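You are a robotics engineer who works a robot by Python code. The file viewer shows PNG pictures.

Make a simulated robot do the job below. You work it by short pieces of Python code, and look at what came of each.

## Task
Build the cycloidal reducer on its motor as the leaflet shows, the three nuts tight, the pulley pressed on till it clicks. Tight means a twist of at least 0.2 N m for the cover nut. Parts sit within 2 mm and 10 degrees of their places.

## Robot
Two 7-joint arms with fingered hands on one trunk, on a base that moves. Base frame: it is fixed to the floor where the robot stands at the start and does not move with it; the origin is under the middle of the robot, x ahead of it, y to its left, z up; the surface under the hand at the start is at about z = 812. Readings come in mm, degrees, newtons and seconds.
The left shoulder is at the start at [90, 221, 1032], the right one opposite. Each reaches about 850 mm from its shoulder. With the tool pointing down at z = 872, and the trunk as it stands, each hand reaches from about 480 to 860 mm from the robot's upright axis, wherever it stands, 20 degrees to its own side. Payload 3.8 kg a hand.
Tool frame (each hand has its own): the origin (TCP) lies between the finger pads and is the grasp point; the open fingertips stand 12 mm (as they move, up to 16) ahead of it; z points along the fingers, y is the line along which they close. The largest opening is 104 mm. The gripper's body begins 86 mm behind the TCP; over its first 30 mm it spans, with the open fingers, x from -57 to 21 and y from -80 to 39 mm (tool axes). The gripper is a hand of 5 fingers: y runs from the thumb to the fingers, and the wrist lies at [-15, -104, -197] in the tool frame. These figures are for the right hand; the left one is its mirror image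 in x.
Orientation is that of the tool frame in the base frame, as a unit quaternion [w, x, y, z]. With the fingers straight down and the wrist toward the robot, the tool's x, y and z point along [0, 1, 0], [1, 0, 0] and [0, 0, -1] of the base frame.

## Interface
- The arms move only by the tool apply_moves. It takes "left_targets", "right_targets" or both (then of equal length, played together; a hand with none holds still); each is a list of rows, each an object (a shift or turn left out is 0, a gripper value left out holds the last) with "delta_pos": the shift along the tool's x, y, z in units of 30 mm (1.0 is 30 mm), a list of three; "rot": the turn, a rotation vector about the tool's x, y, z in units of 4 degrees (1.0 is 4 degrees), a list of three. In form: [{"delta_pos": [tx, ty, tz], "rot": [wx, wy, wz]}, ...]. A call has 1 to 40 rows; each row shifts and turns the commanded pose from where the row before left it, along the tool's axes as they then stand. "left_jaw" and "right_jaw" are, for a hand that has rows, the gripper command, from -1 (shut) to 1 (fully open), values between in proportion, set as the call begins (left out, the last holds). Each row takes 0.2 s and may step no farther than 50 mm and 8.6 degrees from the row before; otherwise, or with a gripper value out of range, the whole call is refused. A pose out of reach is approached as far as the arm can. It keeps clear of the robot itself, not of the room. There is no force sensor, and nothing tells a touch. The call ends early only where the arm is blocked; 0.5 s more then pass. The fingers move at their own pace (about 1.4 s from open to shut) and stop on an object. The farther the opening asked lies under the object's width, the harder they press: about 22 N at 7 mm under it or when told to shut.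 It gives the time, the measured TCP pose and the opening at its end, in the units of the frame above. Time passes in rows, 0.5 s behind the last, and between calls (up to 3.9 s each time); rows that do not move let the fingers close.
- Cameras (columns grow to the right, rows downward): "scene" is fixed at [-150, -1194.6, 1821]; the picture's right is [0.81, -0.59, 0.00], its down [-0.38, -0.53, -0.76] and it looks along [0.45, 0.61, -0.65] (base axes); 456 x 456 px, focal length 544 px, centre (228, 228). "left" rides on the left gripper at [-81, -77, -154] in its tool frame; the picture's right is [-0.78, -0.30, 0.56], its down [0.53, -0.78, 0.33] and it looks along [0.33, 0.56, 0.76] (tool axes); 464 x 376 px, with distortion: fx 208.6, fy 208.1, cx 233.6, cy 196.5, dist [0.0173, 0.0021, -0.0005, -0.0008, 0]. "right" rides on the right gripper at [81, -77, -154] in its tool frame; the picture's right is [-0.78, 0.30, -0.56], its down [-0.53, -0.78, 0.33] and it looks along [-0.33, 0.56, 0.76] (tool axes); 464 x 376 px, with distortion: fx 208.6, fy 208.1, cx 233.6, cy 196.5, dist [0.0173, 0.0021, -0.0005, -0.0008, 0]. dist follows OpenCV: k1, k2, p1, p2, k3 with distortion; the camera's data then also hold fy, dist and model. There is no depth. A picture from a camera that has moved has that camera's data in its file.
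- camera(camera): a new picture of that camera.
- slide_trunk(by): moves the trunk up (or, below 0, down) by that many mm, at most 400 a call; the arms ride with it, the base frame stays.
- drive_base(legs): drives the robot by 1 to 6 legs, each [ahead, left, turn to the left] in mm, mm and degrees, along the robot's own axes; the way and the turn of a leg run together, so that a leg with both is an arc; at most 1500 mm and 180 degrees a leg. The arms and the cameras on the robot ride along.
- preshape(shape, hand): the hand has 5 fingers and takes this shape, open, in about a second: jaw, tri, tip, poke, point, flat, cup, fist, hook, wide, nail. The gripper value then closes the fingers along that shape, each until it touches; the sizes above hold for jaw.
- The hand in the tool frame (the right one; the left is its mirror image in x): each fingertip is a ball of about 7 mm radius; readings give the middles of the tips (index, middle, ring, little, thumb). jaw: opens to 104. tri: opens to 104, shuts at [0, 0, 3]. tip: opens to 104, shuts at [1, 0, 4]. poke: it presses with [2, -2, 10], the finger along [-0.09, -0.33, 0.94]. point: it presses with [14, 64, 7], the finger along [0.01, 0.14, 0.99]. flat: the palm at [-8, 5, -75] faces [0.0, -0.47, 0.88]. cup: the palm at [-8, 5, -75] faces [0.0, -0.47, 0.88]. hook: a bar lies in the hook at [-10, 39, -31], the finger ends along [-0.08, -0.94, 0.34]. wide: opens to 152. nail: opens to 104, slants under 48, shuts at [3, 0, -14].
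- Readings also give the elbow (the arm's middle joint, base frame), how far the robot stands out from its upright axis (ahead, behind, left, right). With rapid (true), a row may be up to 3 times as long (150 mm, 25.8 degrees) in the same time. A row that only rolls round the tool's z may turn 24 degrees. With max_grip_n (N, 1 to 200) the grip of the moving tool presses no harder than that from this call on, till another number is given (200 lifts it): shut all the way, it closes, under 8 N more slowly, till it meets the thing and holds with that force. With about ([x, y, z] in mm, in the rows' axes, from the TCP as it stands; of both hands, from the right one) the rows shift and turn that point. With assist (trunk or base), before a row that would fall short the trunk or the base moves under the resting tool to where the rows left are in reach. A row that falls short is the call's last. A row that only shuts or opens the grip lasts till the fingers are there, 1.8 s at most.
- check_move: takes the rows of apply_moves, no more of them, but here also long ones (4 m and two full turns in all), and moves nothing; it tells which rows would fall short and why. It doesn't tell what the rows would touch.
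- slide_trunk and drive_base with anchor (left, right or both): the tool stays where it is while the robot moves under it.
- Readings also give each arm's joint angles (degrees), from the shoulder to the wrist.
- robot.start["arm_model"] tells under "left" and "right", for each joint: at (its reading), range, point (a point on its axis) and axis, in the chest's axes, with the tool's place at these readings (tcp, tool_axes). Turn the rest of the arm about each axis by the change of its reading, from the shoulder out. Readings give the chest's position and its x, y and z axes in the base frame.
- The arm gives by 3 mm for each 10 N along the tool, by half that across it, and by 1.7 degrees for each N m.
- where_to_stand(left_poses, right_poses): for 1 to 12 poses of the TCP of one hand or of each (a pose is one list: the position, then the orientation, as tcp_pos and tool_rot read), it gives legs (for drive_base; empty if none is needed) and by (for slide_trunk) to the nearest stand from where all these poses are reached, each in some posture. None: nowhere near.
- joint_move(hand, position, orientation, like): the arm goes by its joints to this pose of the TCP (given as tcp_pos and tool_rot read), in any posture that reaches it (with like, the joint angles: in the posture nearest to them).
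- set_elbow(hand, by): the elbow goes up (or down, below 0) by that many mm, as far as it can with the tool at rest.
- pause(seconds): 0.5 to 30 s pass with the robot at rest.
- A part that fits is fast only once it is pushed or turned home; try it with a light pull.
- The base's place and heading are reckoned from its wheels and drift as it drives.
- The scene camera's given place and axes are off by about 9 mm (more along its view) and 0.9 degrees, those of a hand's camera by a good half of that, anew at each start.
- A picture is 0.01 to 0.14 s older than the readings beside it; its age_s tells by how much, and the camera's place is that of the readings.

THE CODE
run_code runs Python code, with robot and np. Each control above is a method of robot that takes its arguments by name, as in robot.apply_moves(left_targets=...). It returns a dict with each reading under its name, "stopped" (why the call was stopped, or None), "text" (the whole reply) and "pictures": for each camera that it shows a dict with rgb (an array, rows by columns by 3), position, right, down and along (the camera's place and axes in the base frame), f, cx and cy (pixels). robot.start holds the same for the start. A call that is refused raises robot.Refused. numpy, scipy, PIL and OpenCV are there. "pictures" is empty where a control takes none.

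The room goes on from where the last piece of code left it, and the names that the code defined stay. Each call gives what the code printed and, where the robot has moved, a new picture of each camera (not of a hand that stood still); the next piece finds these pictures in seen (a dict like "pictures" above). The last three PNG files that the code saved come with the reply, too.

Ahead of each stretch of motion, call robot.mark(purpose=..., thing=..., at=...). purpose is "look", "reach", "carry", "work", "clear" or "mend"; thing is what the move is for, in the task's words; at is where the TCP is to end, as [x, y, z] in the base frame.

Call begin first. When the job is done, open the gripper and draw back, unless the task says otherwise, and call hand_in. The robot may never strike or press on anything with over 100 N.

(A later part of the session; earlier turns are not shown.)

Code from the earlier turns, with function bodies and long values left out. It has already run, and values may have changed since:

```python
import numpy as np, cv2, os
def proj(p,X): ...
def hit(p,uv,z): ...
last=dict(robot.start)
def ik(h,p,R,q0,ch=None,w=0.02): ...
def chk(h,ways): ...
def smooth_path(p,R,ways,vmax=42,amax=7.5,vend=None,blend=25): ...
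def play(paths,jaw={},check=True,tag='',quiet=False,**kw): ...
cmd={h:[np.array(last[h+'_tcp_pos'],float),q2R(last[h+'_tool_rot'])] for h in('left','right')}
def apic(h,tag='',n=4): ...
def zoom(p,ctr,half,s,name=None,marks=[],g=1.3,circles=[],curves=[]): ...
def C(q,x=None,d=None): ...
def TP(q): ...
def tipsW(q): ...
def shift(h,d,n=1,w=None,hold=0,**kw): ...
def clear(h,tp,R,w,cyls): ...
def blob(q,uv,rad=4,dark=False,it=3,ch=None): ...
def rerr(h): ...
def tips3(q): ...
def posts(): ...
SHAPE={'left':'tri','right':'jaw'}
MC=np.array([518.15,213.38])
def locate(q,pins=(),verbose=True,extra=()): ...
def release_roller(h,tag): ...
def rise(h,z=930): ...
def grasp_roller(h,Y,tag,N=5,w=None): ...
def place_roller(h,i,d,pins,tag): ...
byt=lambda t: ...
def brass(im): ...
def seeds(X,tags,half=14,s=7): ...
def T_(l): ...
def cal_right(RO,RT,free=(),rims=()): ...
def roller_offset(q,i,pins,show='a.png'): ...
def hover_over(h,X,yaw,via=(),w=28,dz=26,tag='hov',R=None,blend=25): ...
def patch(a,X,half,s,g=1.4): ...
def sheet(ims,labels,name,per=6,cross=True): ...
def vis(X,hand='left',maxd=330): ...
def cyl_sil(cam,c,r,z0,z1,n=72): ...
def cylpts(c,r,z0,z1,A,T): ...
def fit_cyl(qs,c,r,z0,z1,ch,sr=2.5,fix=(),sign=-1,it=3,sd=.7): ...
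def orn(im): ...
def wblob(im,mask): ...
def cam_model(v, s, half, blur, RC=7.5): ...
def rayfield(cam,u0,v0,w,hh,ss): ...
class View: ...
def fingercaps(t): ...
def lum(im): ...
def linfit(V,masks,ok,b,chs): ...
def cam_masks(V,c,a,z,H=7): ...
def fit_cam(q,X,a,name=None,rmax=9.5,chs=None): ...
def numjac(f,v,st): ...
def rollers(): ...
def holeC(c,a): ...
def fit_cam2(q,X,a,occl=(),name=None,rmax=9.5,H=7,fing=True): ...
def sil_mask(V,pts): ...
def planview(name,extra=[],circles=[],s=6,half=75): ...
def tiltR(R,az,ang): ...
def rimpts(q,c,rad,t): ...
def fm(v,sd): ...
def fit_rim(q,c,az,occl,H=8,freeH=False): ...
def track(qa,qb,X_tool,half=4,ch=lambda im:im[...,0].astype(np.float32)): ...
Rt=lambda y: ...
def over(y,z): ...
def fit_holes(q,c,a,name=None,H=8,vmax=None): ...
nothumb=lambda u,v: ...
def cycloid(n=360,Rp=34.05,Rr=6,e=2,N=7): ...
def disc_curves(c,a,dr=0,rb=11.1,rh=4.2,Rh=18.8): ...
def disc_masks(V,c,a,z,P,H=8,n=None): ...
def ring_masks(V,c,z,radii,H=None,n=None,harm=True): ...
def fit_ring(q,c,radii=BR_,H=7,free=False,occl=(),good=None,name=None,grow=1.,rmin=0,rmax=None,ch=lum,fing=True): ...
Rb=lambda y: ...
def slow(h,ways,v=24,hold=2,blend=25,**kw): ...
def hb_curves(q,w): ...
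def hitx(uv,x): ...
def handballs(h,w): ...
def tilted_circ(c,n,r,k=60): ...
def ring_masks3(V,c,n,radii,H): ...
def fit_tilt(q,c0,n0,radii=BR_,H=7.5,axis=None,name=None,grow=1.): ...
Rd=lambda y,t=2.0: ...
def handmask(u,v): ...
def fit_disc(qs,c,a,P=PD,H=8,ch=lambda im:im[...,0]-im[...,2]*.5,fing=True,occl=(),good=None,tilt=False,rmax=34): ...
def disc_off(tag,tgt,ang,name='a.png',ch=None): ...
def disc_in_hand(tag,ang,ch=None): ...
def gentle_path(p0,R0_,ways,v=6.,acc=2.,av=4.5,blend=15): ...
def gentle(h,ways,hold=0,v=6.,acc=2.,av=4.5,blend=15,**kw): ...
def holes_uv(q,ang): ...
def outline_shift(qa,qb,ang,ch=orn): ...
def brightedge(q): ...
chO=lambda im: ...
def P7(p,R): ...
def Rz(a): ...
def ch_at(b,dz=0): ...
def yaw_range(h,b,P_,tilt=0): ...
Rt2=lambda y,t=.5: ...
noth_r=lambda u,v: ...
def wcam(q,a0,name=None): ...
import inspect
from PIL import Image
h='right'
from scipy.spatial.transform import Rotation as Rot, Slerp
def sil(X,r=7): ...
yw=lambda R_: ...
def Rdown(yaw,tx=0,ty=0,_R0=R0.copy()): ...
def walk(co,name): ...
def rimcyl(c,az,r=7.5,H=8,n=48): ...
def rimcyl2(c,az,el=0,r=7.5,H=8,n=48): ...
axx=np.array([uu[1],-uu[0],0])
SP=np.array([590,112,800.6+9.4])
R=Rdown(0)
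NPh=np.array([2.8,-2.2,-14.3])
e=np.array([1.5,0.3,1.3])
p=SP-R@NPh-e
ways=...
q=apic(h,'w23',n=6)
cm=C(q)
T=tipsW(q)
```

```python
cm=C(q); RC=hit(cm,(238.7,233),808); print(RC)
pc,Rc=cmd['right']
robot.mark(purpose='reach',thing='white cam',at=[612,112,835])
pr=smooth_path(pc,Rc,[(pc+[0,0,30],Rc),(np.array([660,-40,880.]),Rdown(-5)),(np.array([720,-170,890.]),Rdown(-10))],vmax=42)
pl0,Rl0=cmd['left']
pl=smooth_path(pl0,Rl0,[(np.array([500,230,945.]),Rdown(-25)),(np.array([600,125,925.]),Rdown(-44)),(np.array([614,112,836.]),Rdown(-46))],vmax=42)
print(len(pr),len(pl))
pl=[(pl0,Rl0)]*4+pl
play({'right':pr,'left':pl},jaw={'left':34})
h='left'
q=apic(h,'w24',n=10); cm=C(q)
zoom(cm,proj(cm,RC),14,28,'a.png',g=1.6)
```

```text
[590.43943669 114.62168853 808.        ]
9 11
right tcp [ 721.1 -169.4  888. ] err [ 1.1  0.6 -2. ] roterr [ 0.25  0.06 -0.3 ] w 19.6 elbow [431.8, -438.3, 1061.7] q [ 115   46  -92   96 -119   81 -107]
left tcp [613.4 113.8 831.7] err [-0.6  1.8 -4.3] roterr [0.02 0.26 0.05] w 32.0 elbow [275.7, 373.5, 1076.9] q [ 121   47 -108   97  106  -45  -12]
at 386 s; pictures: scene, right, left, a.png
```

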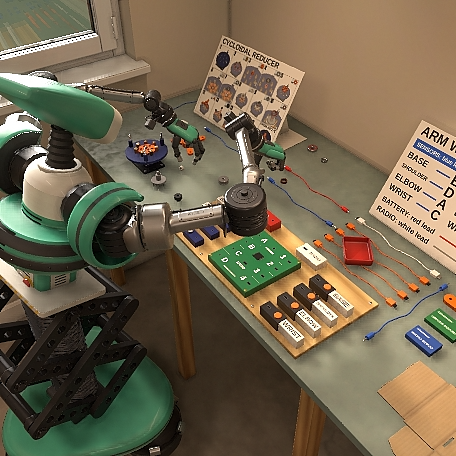

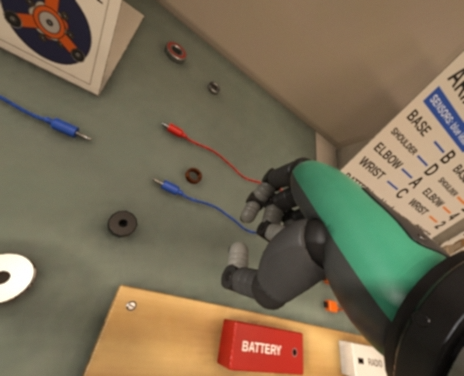

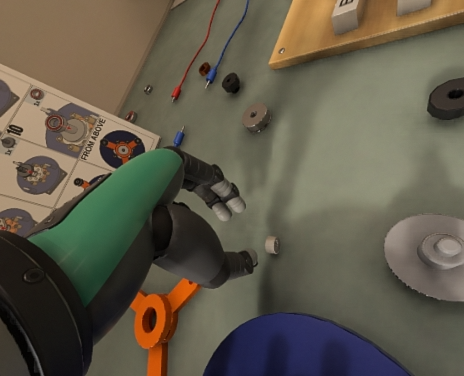

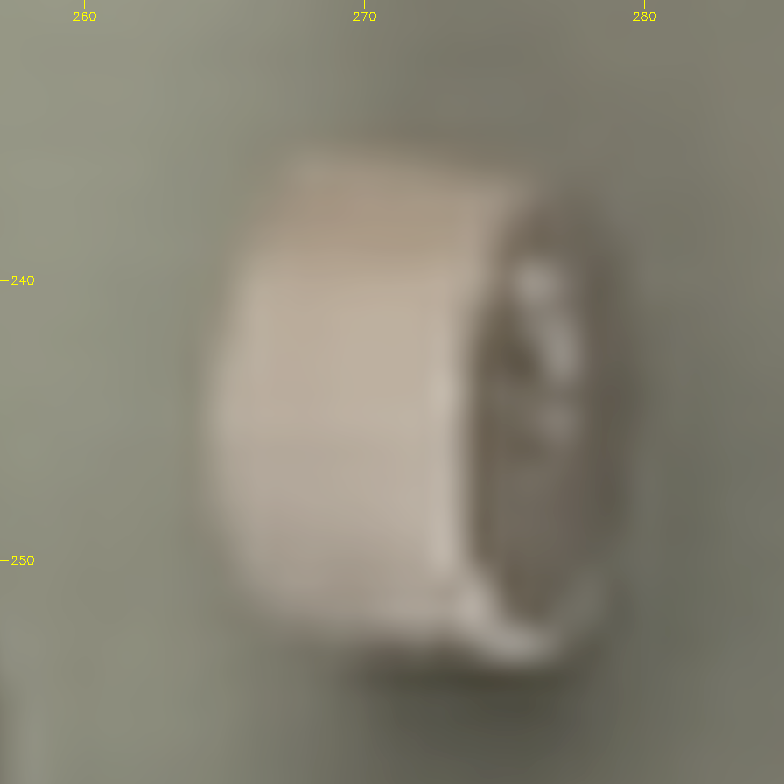

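```python
print(hit(cm,(271.5,244.7),808))
RC=hit(cm,(271.5,244.7),808)
def handpts(hh,w=32):
    s_=1 if hh=='right' else -1
    B=handballs(hh,w).copy()
    ex=[]
    for x in (-45,-15,10):
        for y in (-68,-20,27):
            for z in (-98,-125): ex.append([s_*x,y,z,14])
    ex+= [[s_*81,-77,-154,26],[s_*88,-90,-172,28],[s_*45,-95,-180,32],[s_*-15,-104,-197,45],[s_*-15,-65,-155,42],[0,-45,-60,24]]
    return np.vstack([B,ex])
OBST=[(MC,71,856),(MC,41,871)]+posts()+[(np.array([492,85.]),26,826),(np.array([492,85.]),8,852),(np.array([697,231.]),70,826),(np.array([668,-27.]),19,816)]
def gap(hh,p,R,obst=OBST,w=32,table=800.8):
    B=handpts(hh,w); P_=p+B[:,:3]@R.T; g=(P_[:,2]-B[:,3]-table).min()
    for c_,r_,z_ in obst:
        dr=np.maximum(np.linalg.norm(P_[:,:2]-c_[:2],axis=1)-r_,0); dz=np.maximum(P_[:,2]-z_,0)
        g=min(g,(np.hypot(dr,dz)-B[:,3]).min())
    return g
print('now',gap('left',*cmd['left']))
qn=np.array(last['left_joint angles']); F=RC-[4,0,0]
camT=np.array([-81,-77,-154.]); best=[]
rng=np.random.default_rng(0)
for k in range(6000):
    az=rng.uniform(165,205); el=rng.uniform(32,52); dd=rng.uniform(95,160)
    Pc=F+dd*np.array([np.cos(np.radians(az))*np.cos(np.radians(el)),np.sin(np.radians(az))*np.cos(np.radians(el)),np.sin(np.radians(el))])
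    R=tiltR(Rdown(rng.uniform(-75,-20)),rng.uniform(140,230),rng.uniform(10,45))
    p=Pc-R@camT
    v=R.T@(F-Pc); v/=np.linalg.norm(v)
    x_=v@[-0.78,-0.30,0.56]/(v@[0.33,0.56,0.76]); y_=v@[0.53,-0.78,0.33]/(v@[0.33,0.56,0.76])
    if not(0.22<x_<0.85 and abs(y_)<0.6): continue
    g=gap('left',p,R)
    if g<12: continue
    best.append((208/dd*np.cos(np.radians(el))*np.cos(np.radians(az-180)),g,p,R,Pc,x_,y_))
best.sort(key=lambda x:-x[0])
for x in best[:8]:
    o=ik('left',x[2],x[3],qn)
    print(round(x[0],2),round(x[1],1),x[2].round(),x[4].round(),round(x[5],2),round(x[6],2),Rot.from_matrix(x[3]@cmd['left'][1].T).as_rotvec(degrees=True).round(),o[0].round(),round(o[1],2),o[2].round())
```

```text
[589.53119363 115.19614844 808.        ]
now 21.700000000000045
1.22 13.4 [671. 117. 834.] [490. 100. 891.] 0.44 0.18 [ 24. -35. -11.] [ 111.   48. -103.  108.   46.  -38.    2.] 0.02 [ 278.  375. 1042.]
1.17 12.6 [674. 119. 834.] [496.  93. 894.] 0.47 0.14 [ 30. -33. -12.] [ 116.   44. -107.  107.   47.  -42.    2.] 0.01 [ 291.  363. 1058.]
1.16 16.4 [645.  94. 843.] [461. 105. 890.] 0.38 0.29 [ 18. -40. -16.] [107.  54. -98. 115.  45. -31.  -2.] 0.02 [ 254.  392. 1026.]
1.15 18.2 [653. 122. 845.] [471.  96. 893.] 0.4 0.16 [ 23. -37.  -7.] [ 109.   53. -100.  115.   37.  -42.   11.] 0.02 [ 260.  388. 1032.]
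1.15 15.2 [686.  80. 837.] [506.  96. 896.] 0.66 0.3 [ 25. -36. -25.] [ 117.   41. -108.  102.   61.  -31.  -16.] 0.01 [ 303.  352. 1064.]
1.14 14.3 [670. 139. 859.] [489.  92. 896.] 0.6 0.28 [ 12. -42.   9.] [ 96.  56. -88. 115.  21. -40.  31.] 0.03 [243. 396. 996.]
1.14 13.2 [653. 125. 839.] [475.  80. 890.] 0.38 0.18 [ 27. -35.  -3.] [ 111.   49. -102.  114.   35.  -48.   16.] 0.02 [ 274.  378. 1040.]
1.14 14.8 [687. 111. 850.] [503. 102. 898.] 0.67 0.28 [ 16. -39.  -8.] [106.  50. -96. 106.  45. -32.   4.] 0.02 [ 272.  380. 1025.]
at 386 s; pictures: none, as the robot has not moved
```

```python
x=best[3]; pL,RL=x[2],x[3]
pc,Rc=cmd['left']
path=smooth_path(pc,Rc,[(pL+[0,0,3],RL)],vmax=30)
print([round(gap('left',p_,R_),1) for p_,R_ in path])
if min(gap('left',p_,R_) for p_,R_ in path)>12:
    robot.mark(purpose='look',thing='white cam',at=pL.round(0).tolist())
    play({'left':path})
    q=apic(h,'w25',n=10); cm=C(q)
    zoom(cm,proj(cm,RC),18,22,'a.png',g=1.8)
```

```text
[np.float64(22.5), np.float64(23.6), np.float64(24.1), np.float64(23.8), np.float64(23.0), np.float64(22.0), np.float64(21.0)]
left tcp [653.7 122.4 846.7] err [ 0.9  0.1 -1.4] roterr [0.09 0.23 0.08] w 32.0 elbow [266.6, 382.6, 1071.5] q [ 121   50 -114  115   36  -38   20]
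at 388 s; pictures: scene, left, a.png
```

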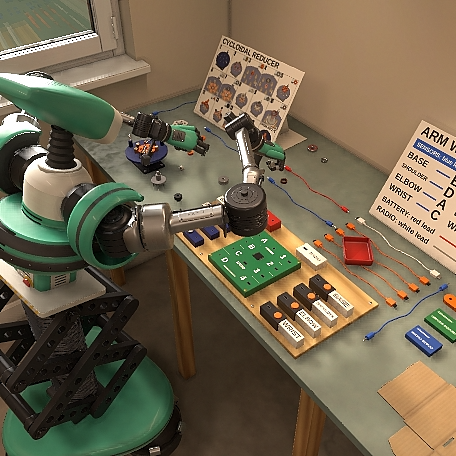

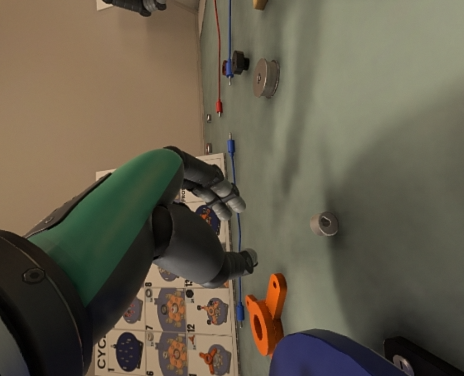

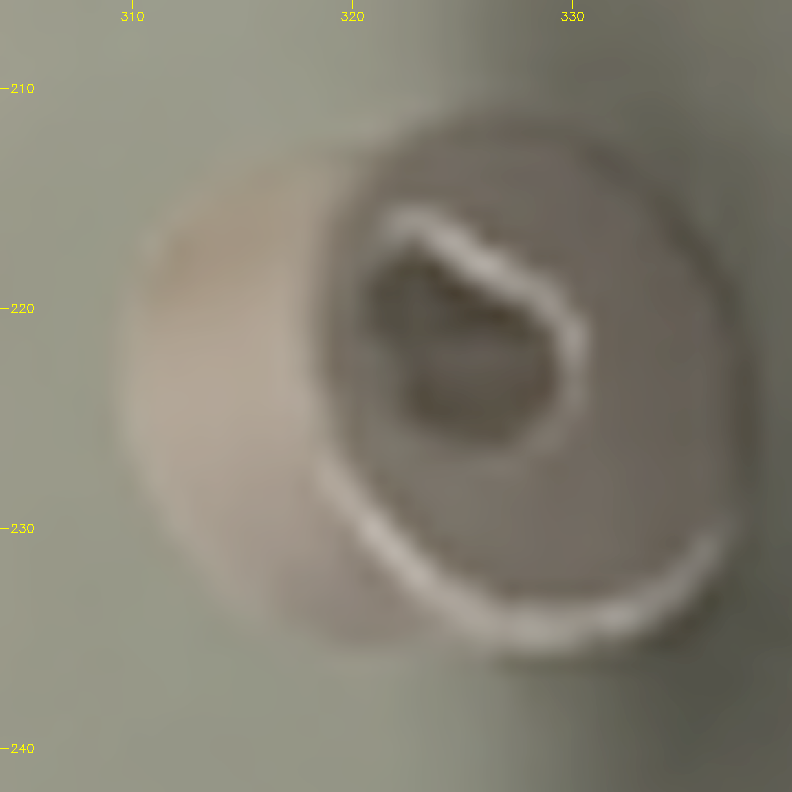

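```python
cL=C(byt('w24')) if callable(byt) else None
print(SHAPE)
for y in range(-30,62,6):
    R=Rt2(y,.8); out=[]
    for zt in (882,875):
        p=np.r_[MC[0],MC[1]+2,zt]
        out.append((round(float(np.min(clear('left',p,R,15,posts()))),1),round(float(np.min(clear('left',p,R,24,posts()))),1),round(float(np.min(clear('left',p,R,24,rollers()))),1)))
    pk=np.array([578,115,813.]); Rk=Rt2(y-59,.8)
    print(y,out,'pick gap',round(gap('left',pk,Rk,w=34,table=700),1))
ims=[]
for az in (-6,0,6,12):
    zoom(cm,(324,223),18,11,'t.png',g=1.8,curves=list(rimcyl2(RC,az))); ims.append(Image.open('t.png').copy())
W_=ims[0].size[0]; S_=Image.new('RGB',(W_*4,W_))
for i,m in enumerate(ims): S_.paste(m,((i%4)*W_,(i//4)*W_))
S_.save('a.png')
```

```text
{'left': 'tri', 'right': 'nail'}
-30 [(17.0, 16.2, 0.9), (12.5, 12.5, 0.6)] pick gap -5.8
-24 [(16.3, 14.1, 0.1), (13.2, 11.3, -0.4)] pick gap -7.0
-18 [(15.1, 12.6, 0.2), (11.5, 9.2, -0.4)] pick gap -7.5
-12 [(14.7, 12.0, 1.2), (10.6, 8.3, -0.5)] pick gap -8.2
-6 [(15.0, 12.4, 1.8), (10.9, 8.6, 0.0)] pick gap -8.8
0 [(16.2, 13.7, 2.0), (12.2, 10.1, 1.0)] pick gap -8.8
6 [(14.7, 12.0, 2.1), (10.5, 8.3, 1.9)] pick gap -8.2
12 [(14.1, 11.4, 3.0), (10.0, 7.6, 2.6)] pick gap -7.6
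18 [(14.3, 11.9, 1.3), (10.6, 8.4, 1.0)] pick gap -7.5
24 [(15.4, 13.3, -0.3), (12.1, 10.3, -0.9)] pick gap -7.0
30 [(17.2, 15.5, -0.9), (14.5, 13.2, -1.9)] pick gap -5.9
36 [(19.7, 18.3, -0.7), (15.6, 15.6, -1.6)] pick gap -4.1
42 [(20.6, 20.6, 0.1), (15.0, 15.0, -1.4)] pick gap -1.5
48 [(17.8, 17.8, 1.0), (12.5, 12.5, -0.9)] pick gap 1.7
54 [(15.0, 15.0, 1.6), (9.0, 9.0, 0.2)] pick gap 5.4
60 [(13.4, 13.4, 2.5), (6.7, 6.7, 1.7)] pick gap 5.3
at 388 s; pictures: t.png, a.png
```

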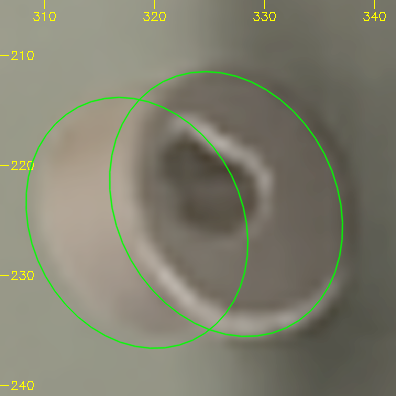

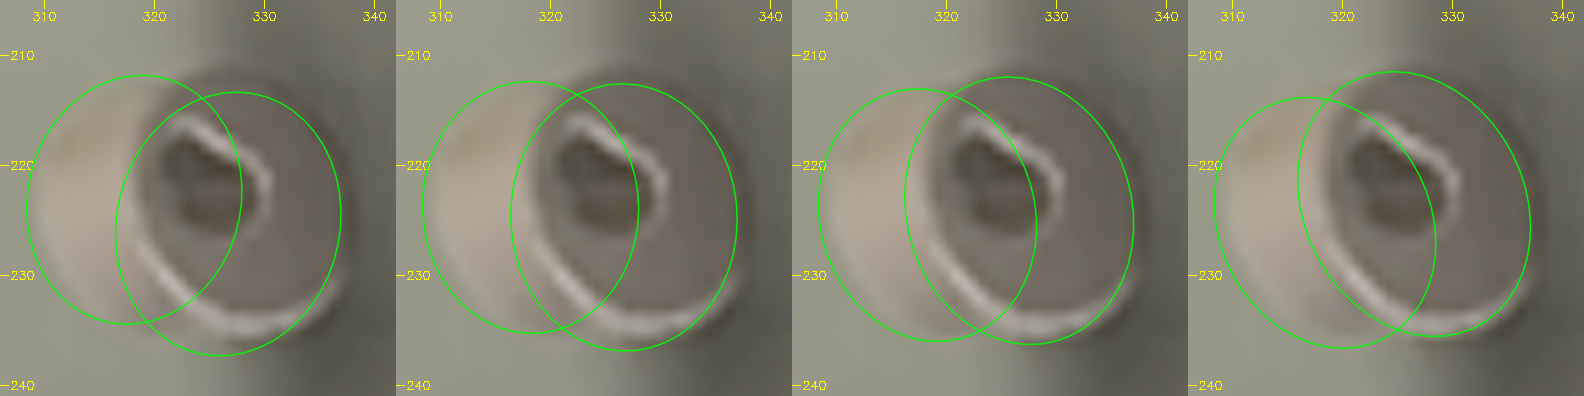

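```python
h='left'; RC=np.array([589.3,115.1,808.0]); AZ=6
uu=np.array([-np.sin(np.radians(AZ)),np.cos(np.radians(AZ)),0]); axx=np.array([uu[1],-uu[0],0])
print(last['left_fingertips'])
R=Rdown(0); mid=np.array([9.3,20.0,3.5])
B0=RC+axx*15.5+[0,0,5]
p=B0-R@mid-np.array([-0.3,0,-1.0])
pc,Rc=cmd[h]
path=smooth_path(pc,Rc,[(np.array([610,104,848.]),tiltR(Rdown(-8),180,8)),(p+[0,0,18],R),(p,R)],vmax=25,blend=12)
print(p,[round(float(gap('left',p_,R_,w=26,table=700)),1) for p_,R_ in path], gap('left',p-axx*12+[0,0,5],R,w=26,table=700))
robot.mark(purpose='mend',thing='white cam',at=p.round(0).tolist())
play({h:path},jaw={h:26})
q=apic(h,'w26',n=4); cm=C(q); T=tips3(q); print(np.array(T).round(1),q['tips'])
cam=cm
zoom(cm,proj(cm,RC),36,11,'a.png',g=1.5,curves=list(rimcyl2(RC,AZ))+[sil(t_) for t_ in T])
```

```text
[[-8.5, 24.4, 3.6], [8.9, 23.7, 4.9], [25.0, -7.6, -56.1], [37.1, -8.3, -61.9], [-0.5, -25.1, 3.2]]
[585.01508938 107.42019118 817.5       ] [21.9, 23.2, 24.8, 26.6, 28.6, 30.6, 32.7, 34.8, 34.3, 27.8, 17.0] 11.720431171953127
left tcp [584.3 104.  817.5] err [-0.7 -3.4  0. ] roterr [ 0.08 -0.08  0.  ] w 25.0 elbow [275.3, 373.8, 1060.4] q [ 116   48 -103  116   59  -64   67]
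[[604.6  96.1 813.2]
 [604.2 113.2 813.8]
 [563.5 104.5 815. ]] [[ -8.4  20.2   4.3]
 [  8.7  19.7   3.7]
 [ 24.4  -6.4 -54.8]
 [ 35.9  -7.8 -63.1]
 [  0.  -20.9   2.4]]
at 391 s; pictures: scene, left, a.png
```

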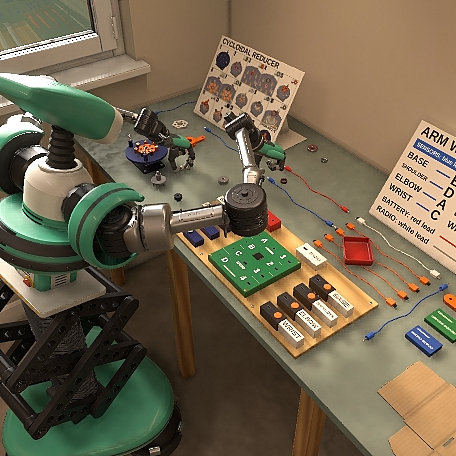

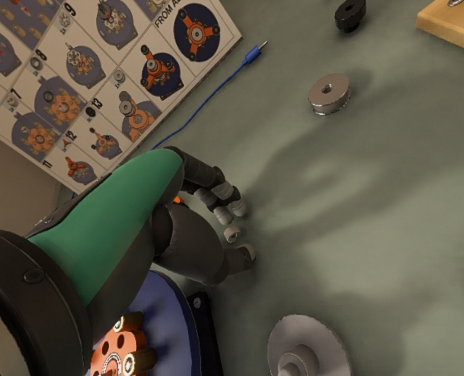

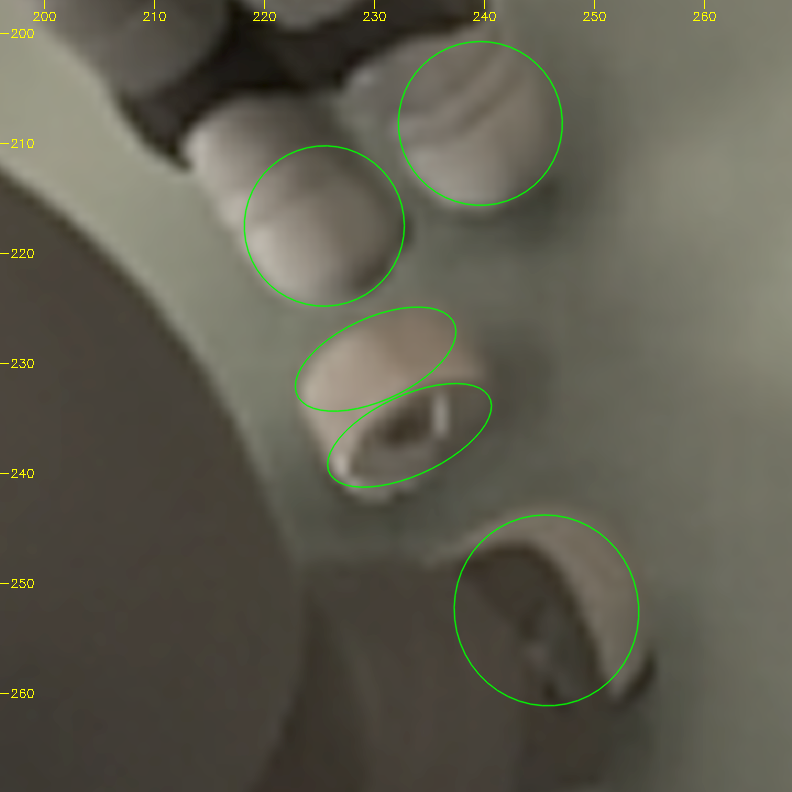

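```python
pc,Rc=cmd[h]
pts=[(-2,3.0,-0.7),(-4.5,2.9,-0.2),(-7,2.7,1.4),(-9.5,2.4,3.0),(-12,2.2,4.6),(-13.5,2.0,7)]
play({h:[(pc+np.array(x_),Rc) for x_ in pts]+[(pc+np.array([-13.5,2,9]),Rc)]})
q=apic(h,'w27',n=6); cm=C(q); T=tips3(q); print(np.array(T).round(1))
cam=cm
zoom(cm,proj(cm,RC-[10,0,3]),36,11,'a.png',g=1.5)
```

```text
left tcp [571.2 108.9 825.1] err [-0.3 -0.5 -1.4] roterr [ 0.16 -0.16  0.  ] w 25.0 elbow [265.3, 380.7, 1061.1] q [ 117   50 -102  119   60  -65   67]
[[591.1 100.2 820.6]
 [590.6 117.3 821.2]
 [550.  108.6 822.4]]
at 392 s; pictures: scene, left, a.png
```

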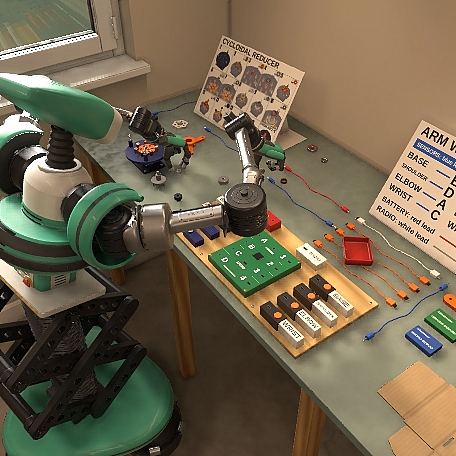

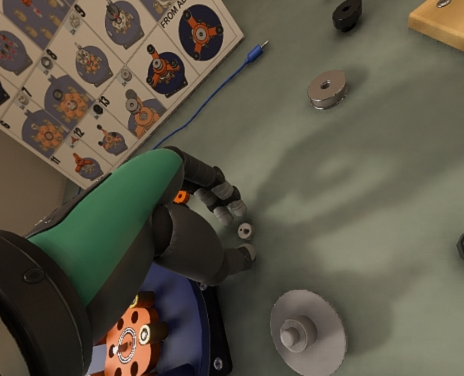

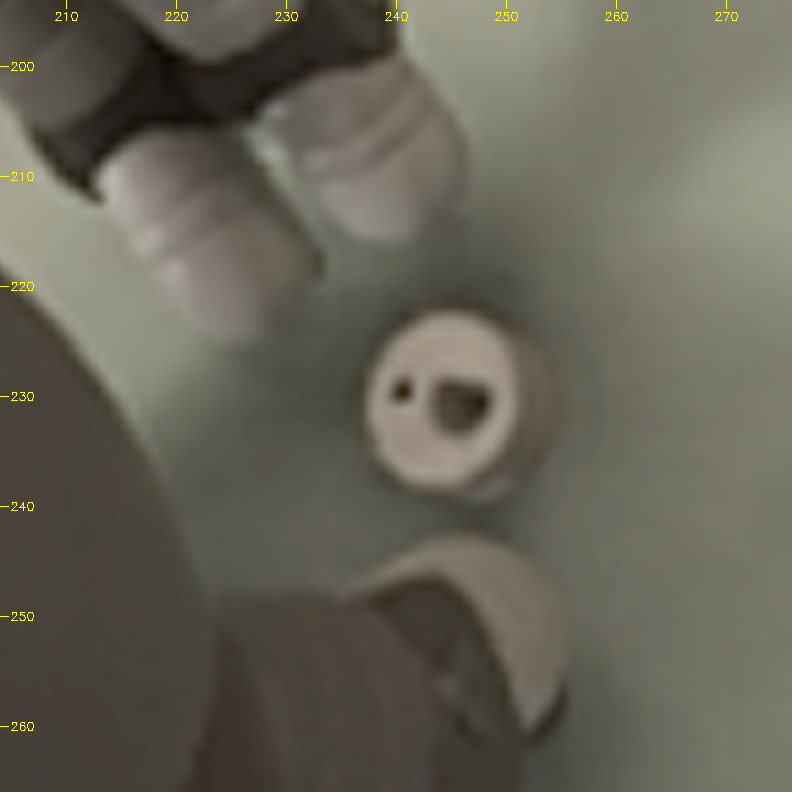

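```python
CAMSIDE=-1
X=hit(cm,(244.2,230.3),808.7); dot=hit(cm,(240.6,229.4),808.7); a0=np.degrees(np.arctan2(*(dot-X)[1::-1])); print(X,a0)
c,a,*rest=fit_holes(q,X,a0,name='a.png'); print(c,a,rest)
o=fit_cam2(q,X,a0,name='b.png',H=8); print(o)
WC=(c+o[0])/2; WA=(a+o[1])/2
```

```text
[574.86724432 109.04422522 808.7       ] 49.28150494908687
[574.90877647 108.99828688 808.7       ] 50.75934035845634 [np.float64(8.351210333397756)]
(array([574.95, 109.07, 808.7 ]), np.float64(50.2), np.float64(0.33), np.float64(7.16))
at 392 s; pictures: a.png, b.png
```

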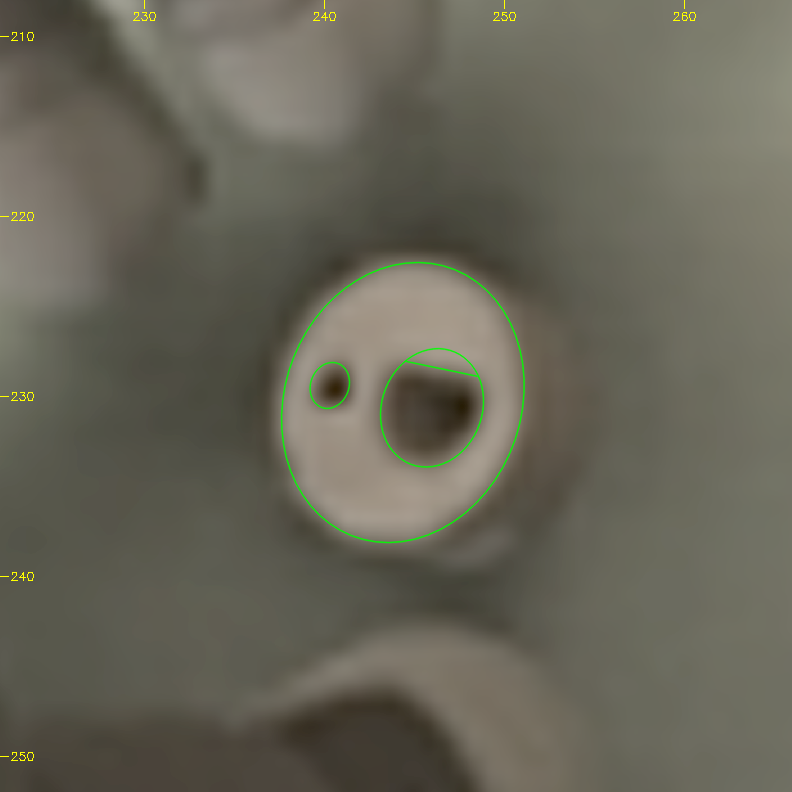

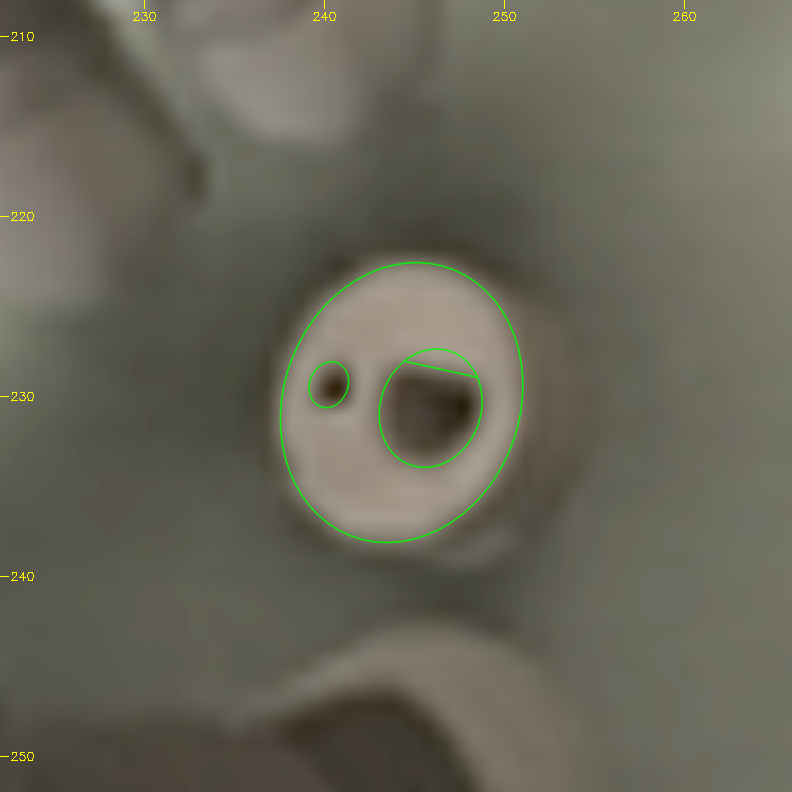

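```python
robot.mark(purpose='reach',thing='white cam',at=[575,109,813])
tp,tR=TP(q); e=tp-cmd[h][0]; print(e)
R=Rt2(3,.9); p=WC-R@np.array([-0.1,0.4,0])-e; 
play({h:[(np.r_[p[:2],824.5],Rt2(2,.6)),(np.r_[p[:2],819.5],R),(np.r_[p[:2],816.5],R)]})
q=apic(h,'w28',n=4); tp,tR=TP(q)
c,a,*rest=fit_holes(q,WC,WA,name='a.png'); print(c,a,rest,'tool',tR.T@(c-tp), tp-cmd[h][0])
print(np.array(tips3(q)).round(1),q['tips'][[0,1,4]].tolist())
```

```text
[-0.65355566 -0.83607209 -1.6317754 ]
left tcp [574.  110.  816.2] err [-1.2  0.1 -0.3] roterr [-0.03  0.09  0.08] w 25.0 elbow [269.2, 383.5, 1060.1] q [ 116   49 -103  119   56  -66   72]
[575.33493095 109.7416515  808.7       ] 51.19373026146958 [np.float64(7.981597765648424)] tool [-0.18767825  0.83415767  7.16977237] [-0.79534307 -0.07152105 -0.64374753]
[[595.1 102.6 811.9]
 [593.6 119.6 812.5]
 [553.6 108.8 813.1]] [[-8.4, 20.2, 4.3], [8.7, 19.7, 3.7], [0.0, -20.9, 2.4]]
at 393 s; pictures: scene, left, a.png
```

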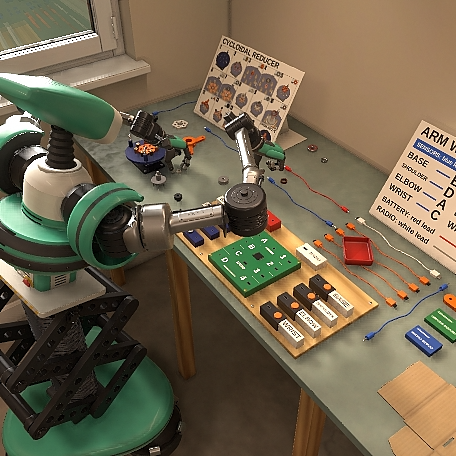

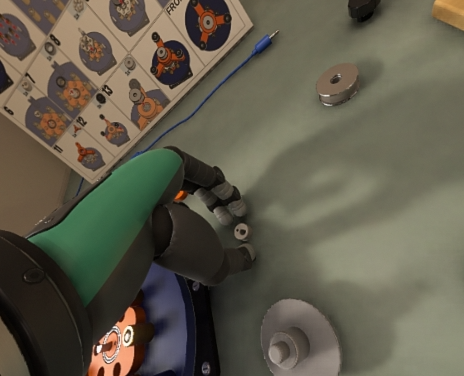

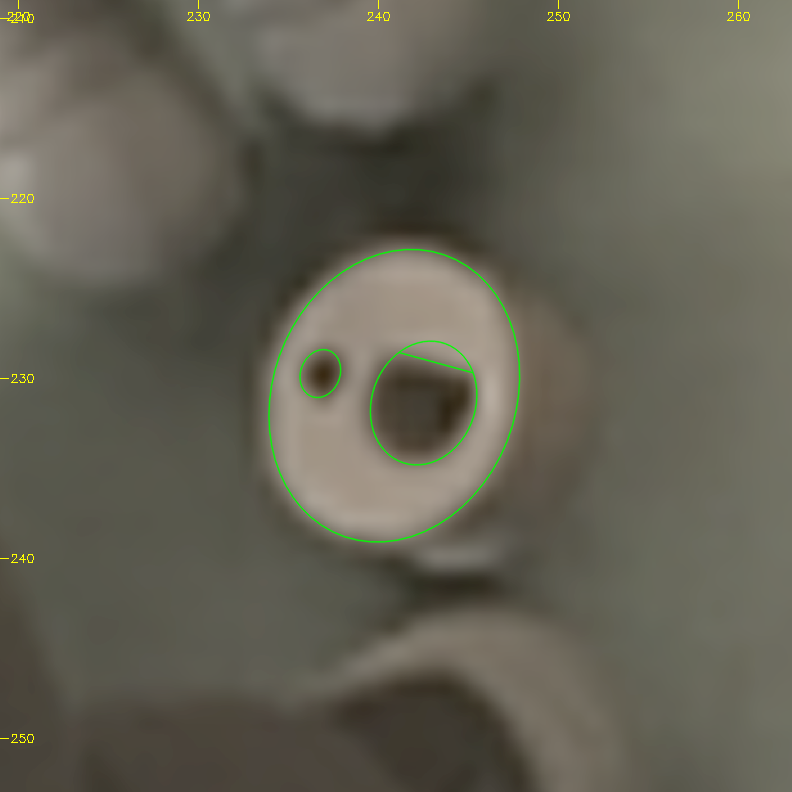

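```python
shift(h,[0.2,0,-5.0],n=2)
q=apic(h,'w29',n=2); tp,tR=TP(q)
c,a,*rest=fit_holes(q,WC,WA); print(c,a,rest,'tool',tR.T@(c-tp), tp-cmd[h][0])
print(np.array(tips3(q)).round(1),q['tips'][[0,1,4]].tolist())
```

```text
left tcp [575.3 109.5 813.6] err [-0.1 -0.4  2.1] roterr [-0.03  0.09  0.08] w 25.5 elbow [273.8, 379.0, 1055.7] q [ 115   49 -103  119   56  -66   72]
[576.54804159 109.65532117 808.7       ] 50.76187245866398 [np.float64(6.3246669691564446)] tool [0.18190919 1.50943938 4.27643568] [-0.3942142  -0.55592851  1.45261907]
[[595.7 102.1 809. ]
 [594.2 119.1 809.6]
 [554.2 108.3 810.2]] [[-8.4, 20.2, 4.3], [8.7, 19.7, 3.7], [0.0, -20.9, 2.4]]
at 394 s; pictures: scene, left
```

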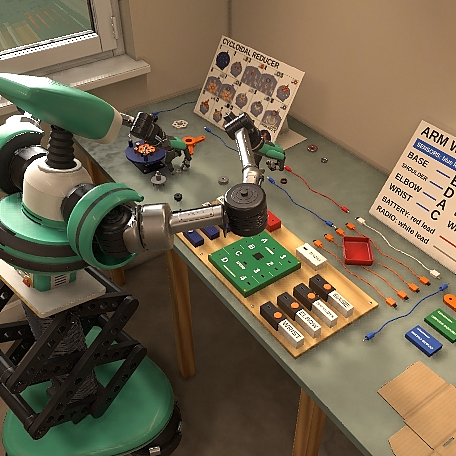

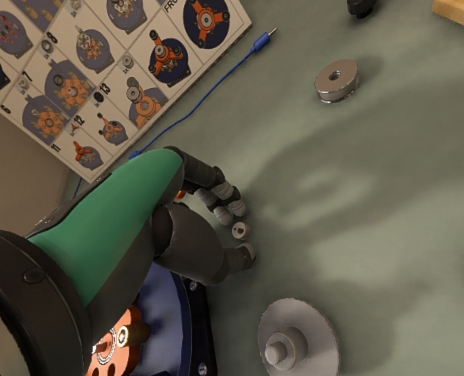

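```python
play({h:[cmd[h]]},jaw={h:0},max_grip_n=1.2)
q=apic(h,'w30',n=1); tp,tR=TP(q)
c,a,*rest=fit_holes(q,WC+[1,0.5,0],WA,name='a.png'); print(c,a,rest,'tool',tR.T@(c-tp), tp-cmd[h][0],q['w'])
print(np.array(tips3(q)).round(1),q['tips'][[0,1,4]].tolist())
HC=tR.T@(c-tp)
robot.mark(purpose='carry',thing='white cam',at=[518,215,878])
pc,Rc=cmd[h]
play({h:[(pc+[0,0,z],Rc) for z in (2.5,6,11)]})
q=apic(h,'w31',n=1); tp,tR=TP(q)
c,a,*rest=fit_holes(q,tp+tR@HC,a,name='b.png'); print(c,a,rest,'tool',tR.T@(c-tp), tp-cmd[h][0],q['w'],last['time'])
```

```text
left tcp [575.1 109.6 813.7] err [-0.3 -0.3  2.2] roterr [0.05 0.17 0.16] w 7.6 elbow [273.8, 379.0, 1055.7] q [ 115   49 -103  119   56  -66   72]
[573.96619455 111.43140056 808.7       ] -9.737965377547035 [np.float64(16.159077806675853)] tool [ 2.42664165 -0.89212715  4.39117231] [-0.44906353 -0.89519151  1.60308568] 7.6
[[585.4 100.2 809. ]
 [583.7 117.3 808.7]
 [560.2 108.1 809.5]] [[-9.4, 9.9, 4.2], [7.8, 9.1, 4.5], [-0.2, -14.8, 3.4]]
left tcp [574.8 109.7 822.4] err [-0.6 -0.2 -0.1] roterr [-0.03  0.09  0.08] w 6.6 elbow [267.7, 382.2, 1058.2] q [ 116   50 -102  119   57  -67   71]
[573.98309876 111.76406512 817.8594554 ] -18.296686159429417 [np.float64(17.76506415565486)] tool [ 1.90328297 -0.71181642  4.39402012] [-0.64563823 -0.04871085 -0.2358186 ] 6.6 396.5
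at 396 s; pictures: scene, left, a.png, b.png
```

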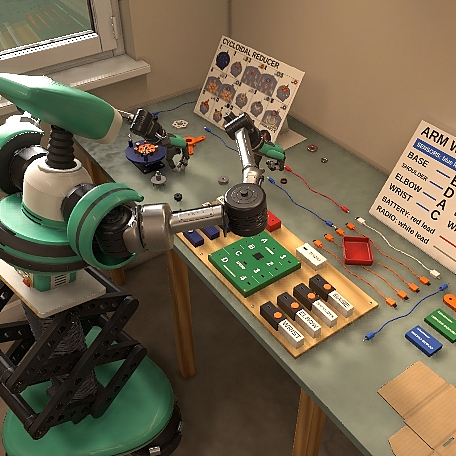

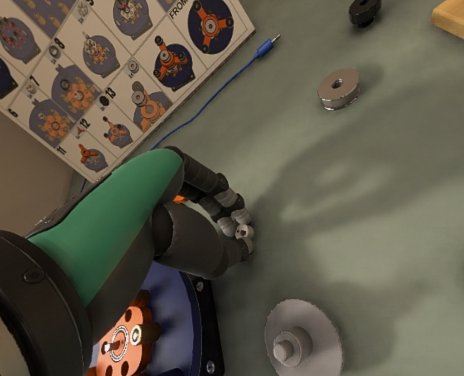

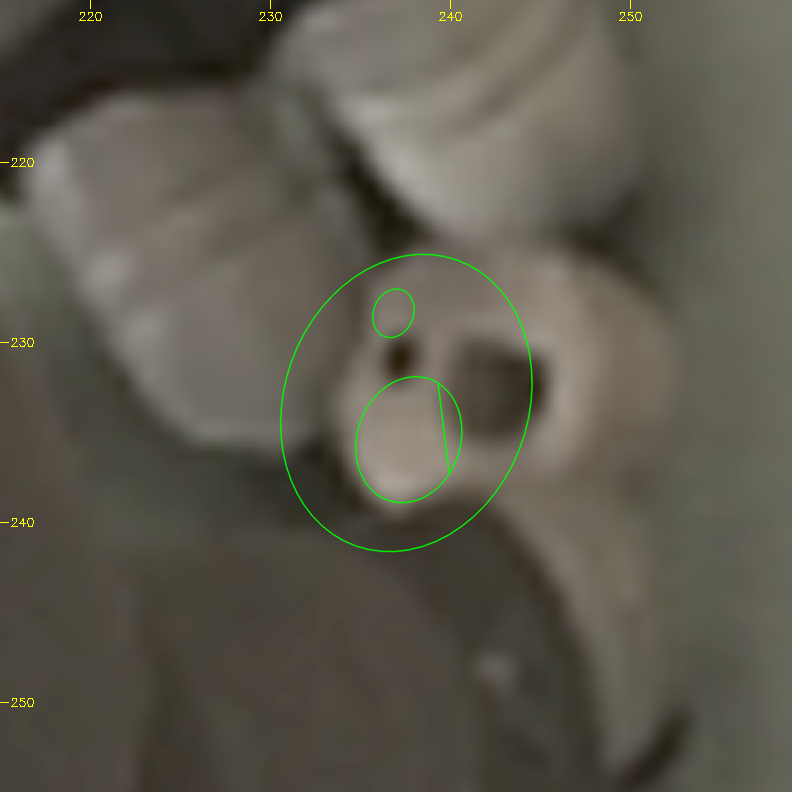

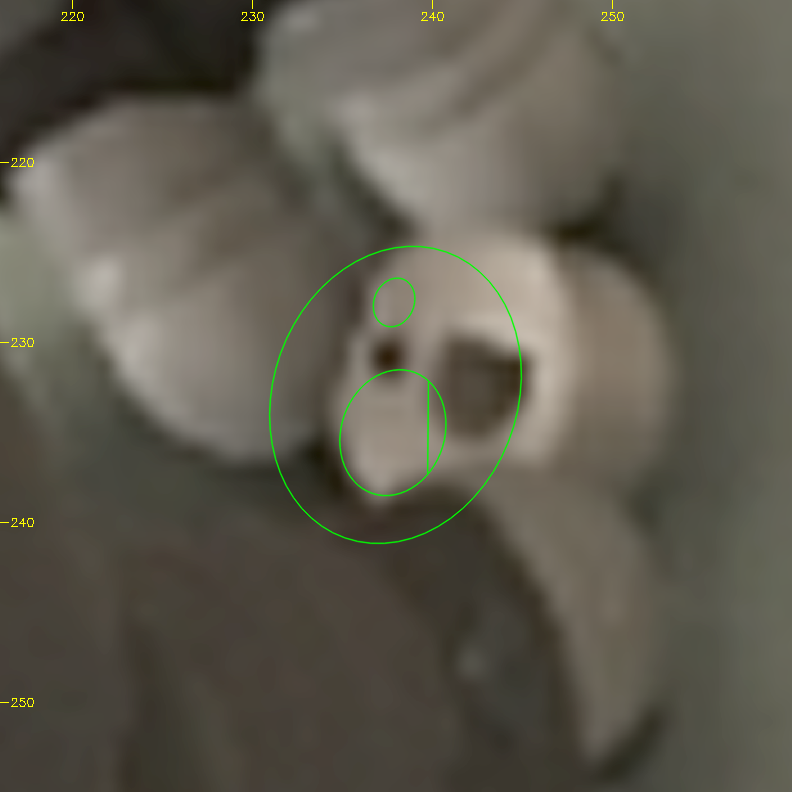

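```python
def heldcam(q,zt,uvdot=(237.5,230.8),uvh=(243,232.3),name=None):
    tp,tR=TP(q); cm=C(q)
    z=(tp+tR@np.array([0,0,zt]))[2]
    dpx=blob(q,uvdot,rad=2,dark=True); D=hit(cm,dpx,z); Hh=hit(cm,np.array(uvh)+(np.array(dpx)-uvdot),z)
    a0=np.degrees(np.arctan2(*(D-Hh)[1::-1])); c0=Hh+(D-Hh)/np.linalg.norm(D-Hh)*2
    c,a,*rest=fit_holes(q,c0,a0,name=name,vmax=lambda u,v:(u>235.3+(dpx[0]-237.5)*0)&(v<236.3)&(v>225.5))
    print(q['tag'],'dot',np.round(dpx,2),'a0',round(a0,1),'a',round(a,1),'rel',round(a-yw(tR),1),'tool',(tR.T@(c-tp)).round(2),'res',np.round(rest,1),'w',q['w'])
    return c,a
for tg,nm in (('w30','a.png'),('w31','b.png')):
    c,a=heldcam(byt(tg),4.4,name=nm)
```

```text
w30 dot [237.32 230.84] a0 51.8 a 49.9 rel 46.8 tool [-1.41 -1.79  4.38] res [8.5] w 7.6
w31 dot [237.47 230.8 ] a0 51.8 a 49.9 rel 46.8 tool [-1.64 -1.61  4.38] res [14.3] w 6.6
at 396 s; pictures: a.png, b.png
```

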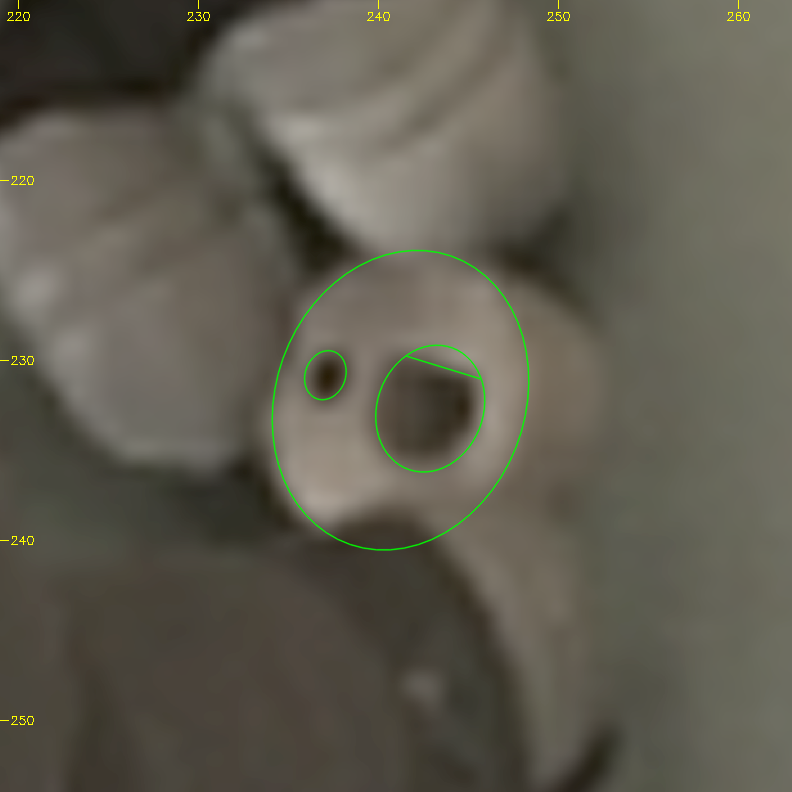

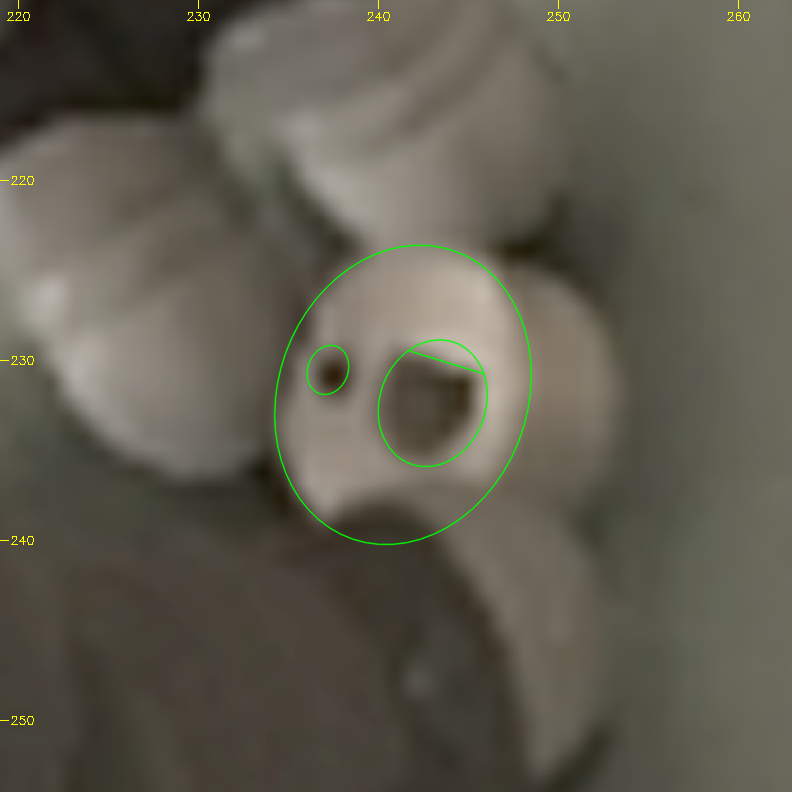

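```python
HC=np.array([-1.5,-1.7,4.5]); R=Rt2(42,.9); e=np.array([-0.6,-0.4,-0.3])
p=np.array([MC[0],MC[1]+2,880.3])-R@HC-e; print(p)
ways=[(np.array([573,113,866.]),Rt2(14,.9)),(np.array([556,146,888.]),Rt2(26,.9)),(p+[3,-5,3],R),(p,R)]
path=gentle_path(*cmd[h],ways,v=16,acc=4,av=4.5,blend=22) if False else None
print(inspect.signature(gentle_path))
path=gentle_path(cmd[h][0],cmd[h][1],ways,16,4,4.5,22)
print(len(path),[round(float(gap('left',p_,R_,w=10,table=700)),1) for p_,R_ in path])
print([p_.round(0).tolist() for p_,_ in path])
```

```text
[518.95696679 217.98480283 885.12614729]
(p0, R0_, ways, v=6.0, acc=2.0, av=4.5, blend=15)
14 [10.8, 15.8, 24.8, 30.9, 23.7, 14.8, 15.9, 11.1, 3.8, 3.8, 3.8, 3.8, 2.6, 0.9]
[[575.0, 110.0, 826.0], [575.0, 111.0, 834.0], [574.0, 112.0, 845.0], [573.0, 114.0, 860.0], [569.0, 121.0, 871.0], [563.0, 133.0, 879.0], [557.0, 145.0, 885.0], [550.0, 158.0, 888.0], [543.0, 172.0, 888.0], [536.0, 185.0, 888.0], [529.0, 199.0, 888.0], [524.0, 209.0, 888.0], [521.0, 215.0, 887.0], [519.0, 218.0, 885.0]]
at 396 s; pictures: none, as the robot has not moved
```

```python
play({h:path})
q=apic(h,'w32',n=1); locate(q)
c,a=heldcam(q,4.6,name='a.png'); print('hole off',(holeC(c,a)[:2]-MC).round(2),'bottom',c[2]-8,'angle',a,last['time'])
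zoom(C(q),(240,235),50,8,'b.png',g=1.5)
```

```text
left tcp [517.9 215.3 885.8] err [-1.1 -2.7  0.7] roterr [ 0.04  0.13 -0.05] w 6.6 elbow [218.9, 409.6, 1078.3] q [ 126   60 -100  127   64  -94   96]
locate [ 1.05  0.05  0.04 -0.04 -0.03  0.  ] rim pts 109 med 0.11 pins []
w32 dot [237.09 230.29] a0 90.6 a 91.9 rel 49.9 tool [-1.64 -1.14  4.58] res [16.7] w 6.6
hole off [ 1.35 -1.3 ] bottom 872.6605173733451 angle 91.91674556494755 399.5
at 400 s; pictures: scene, left, a.png, b.png
```

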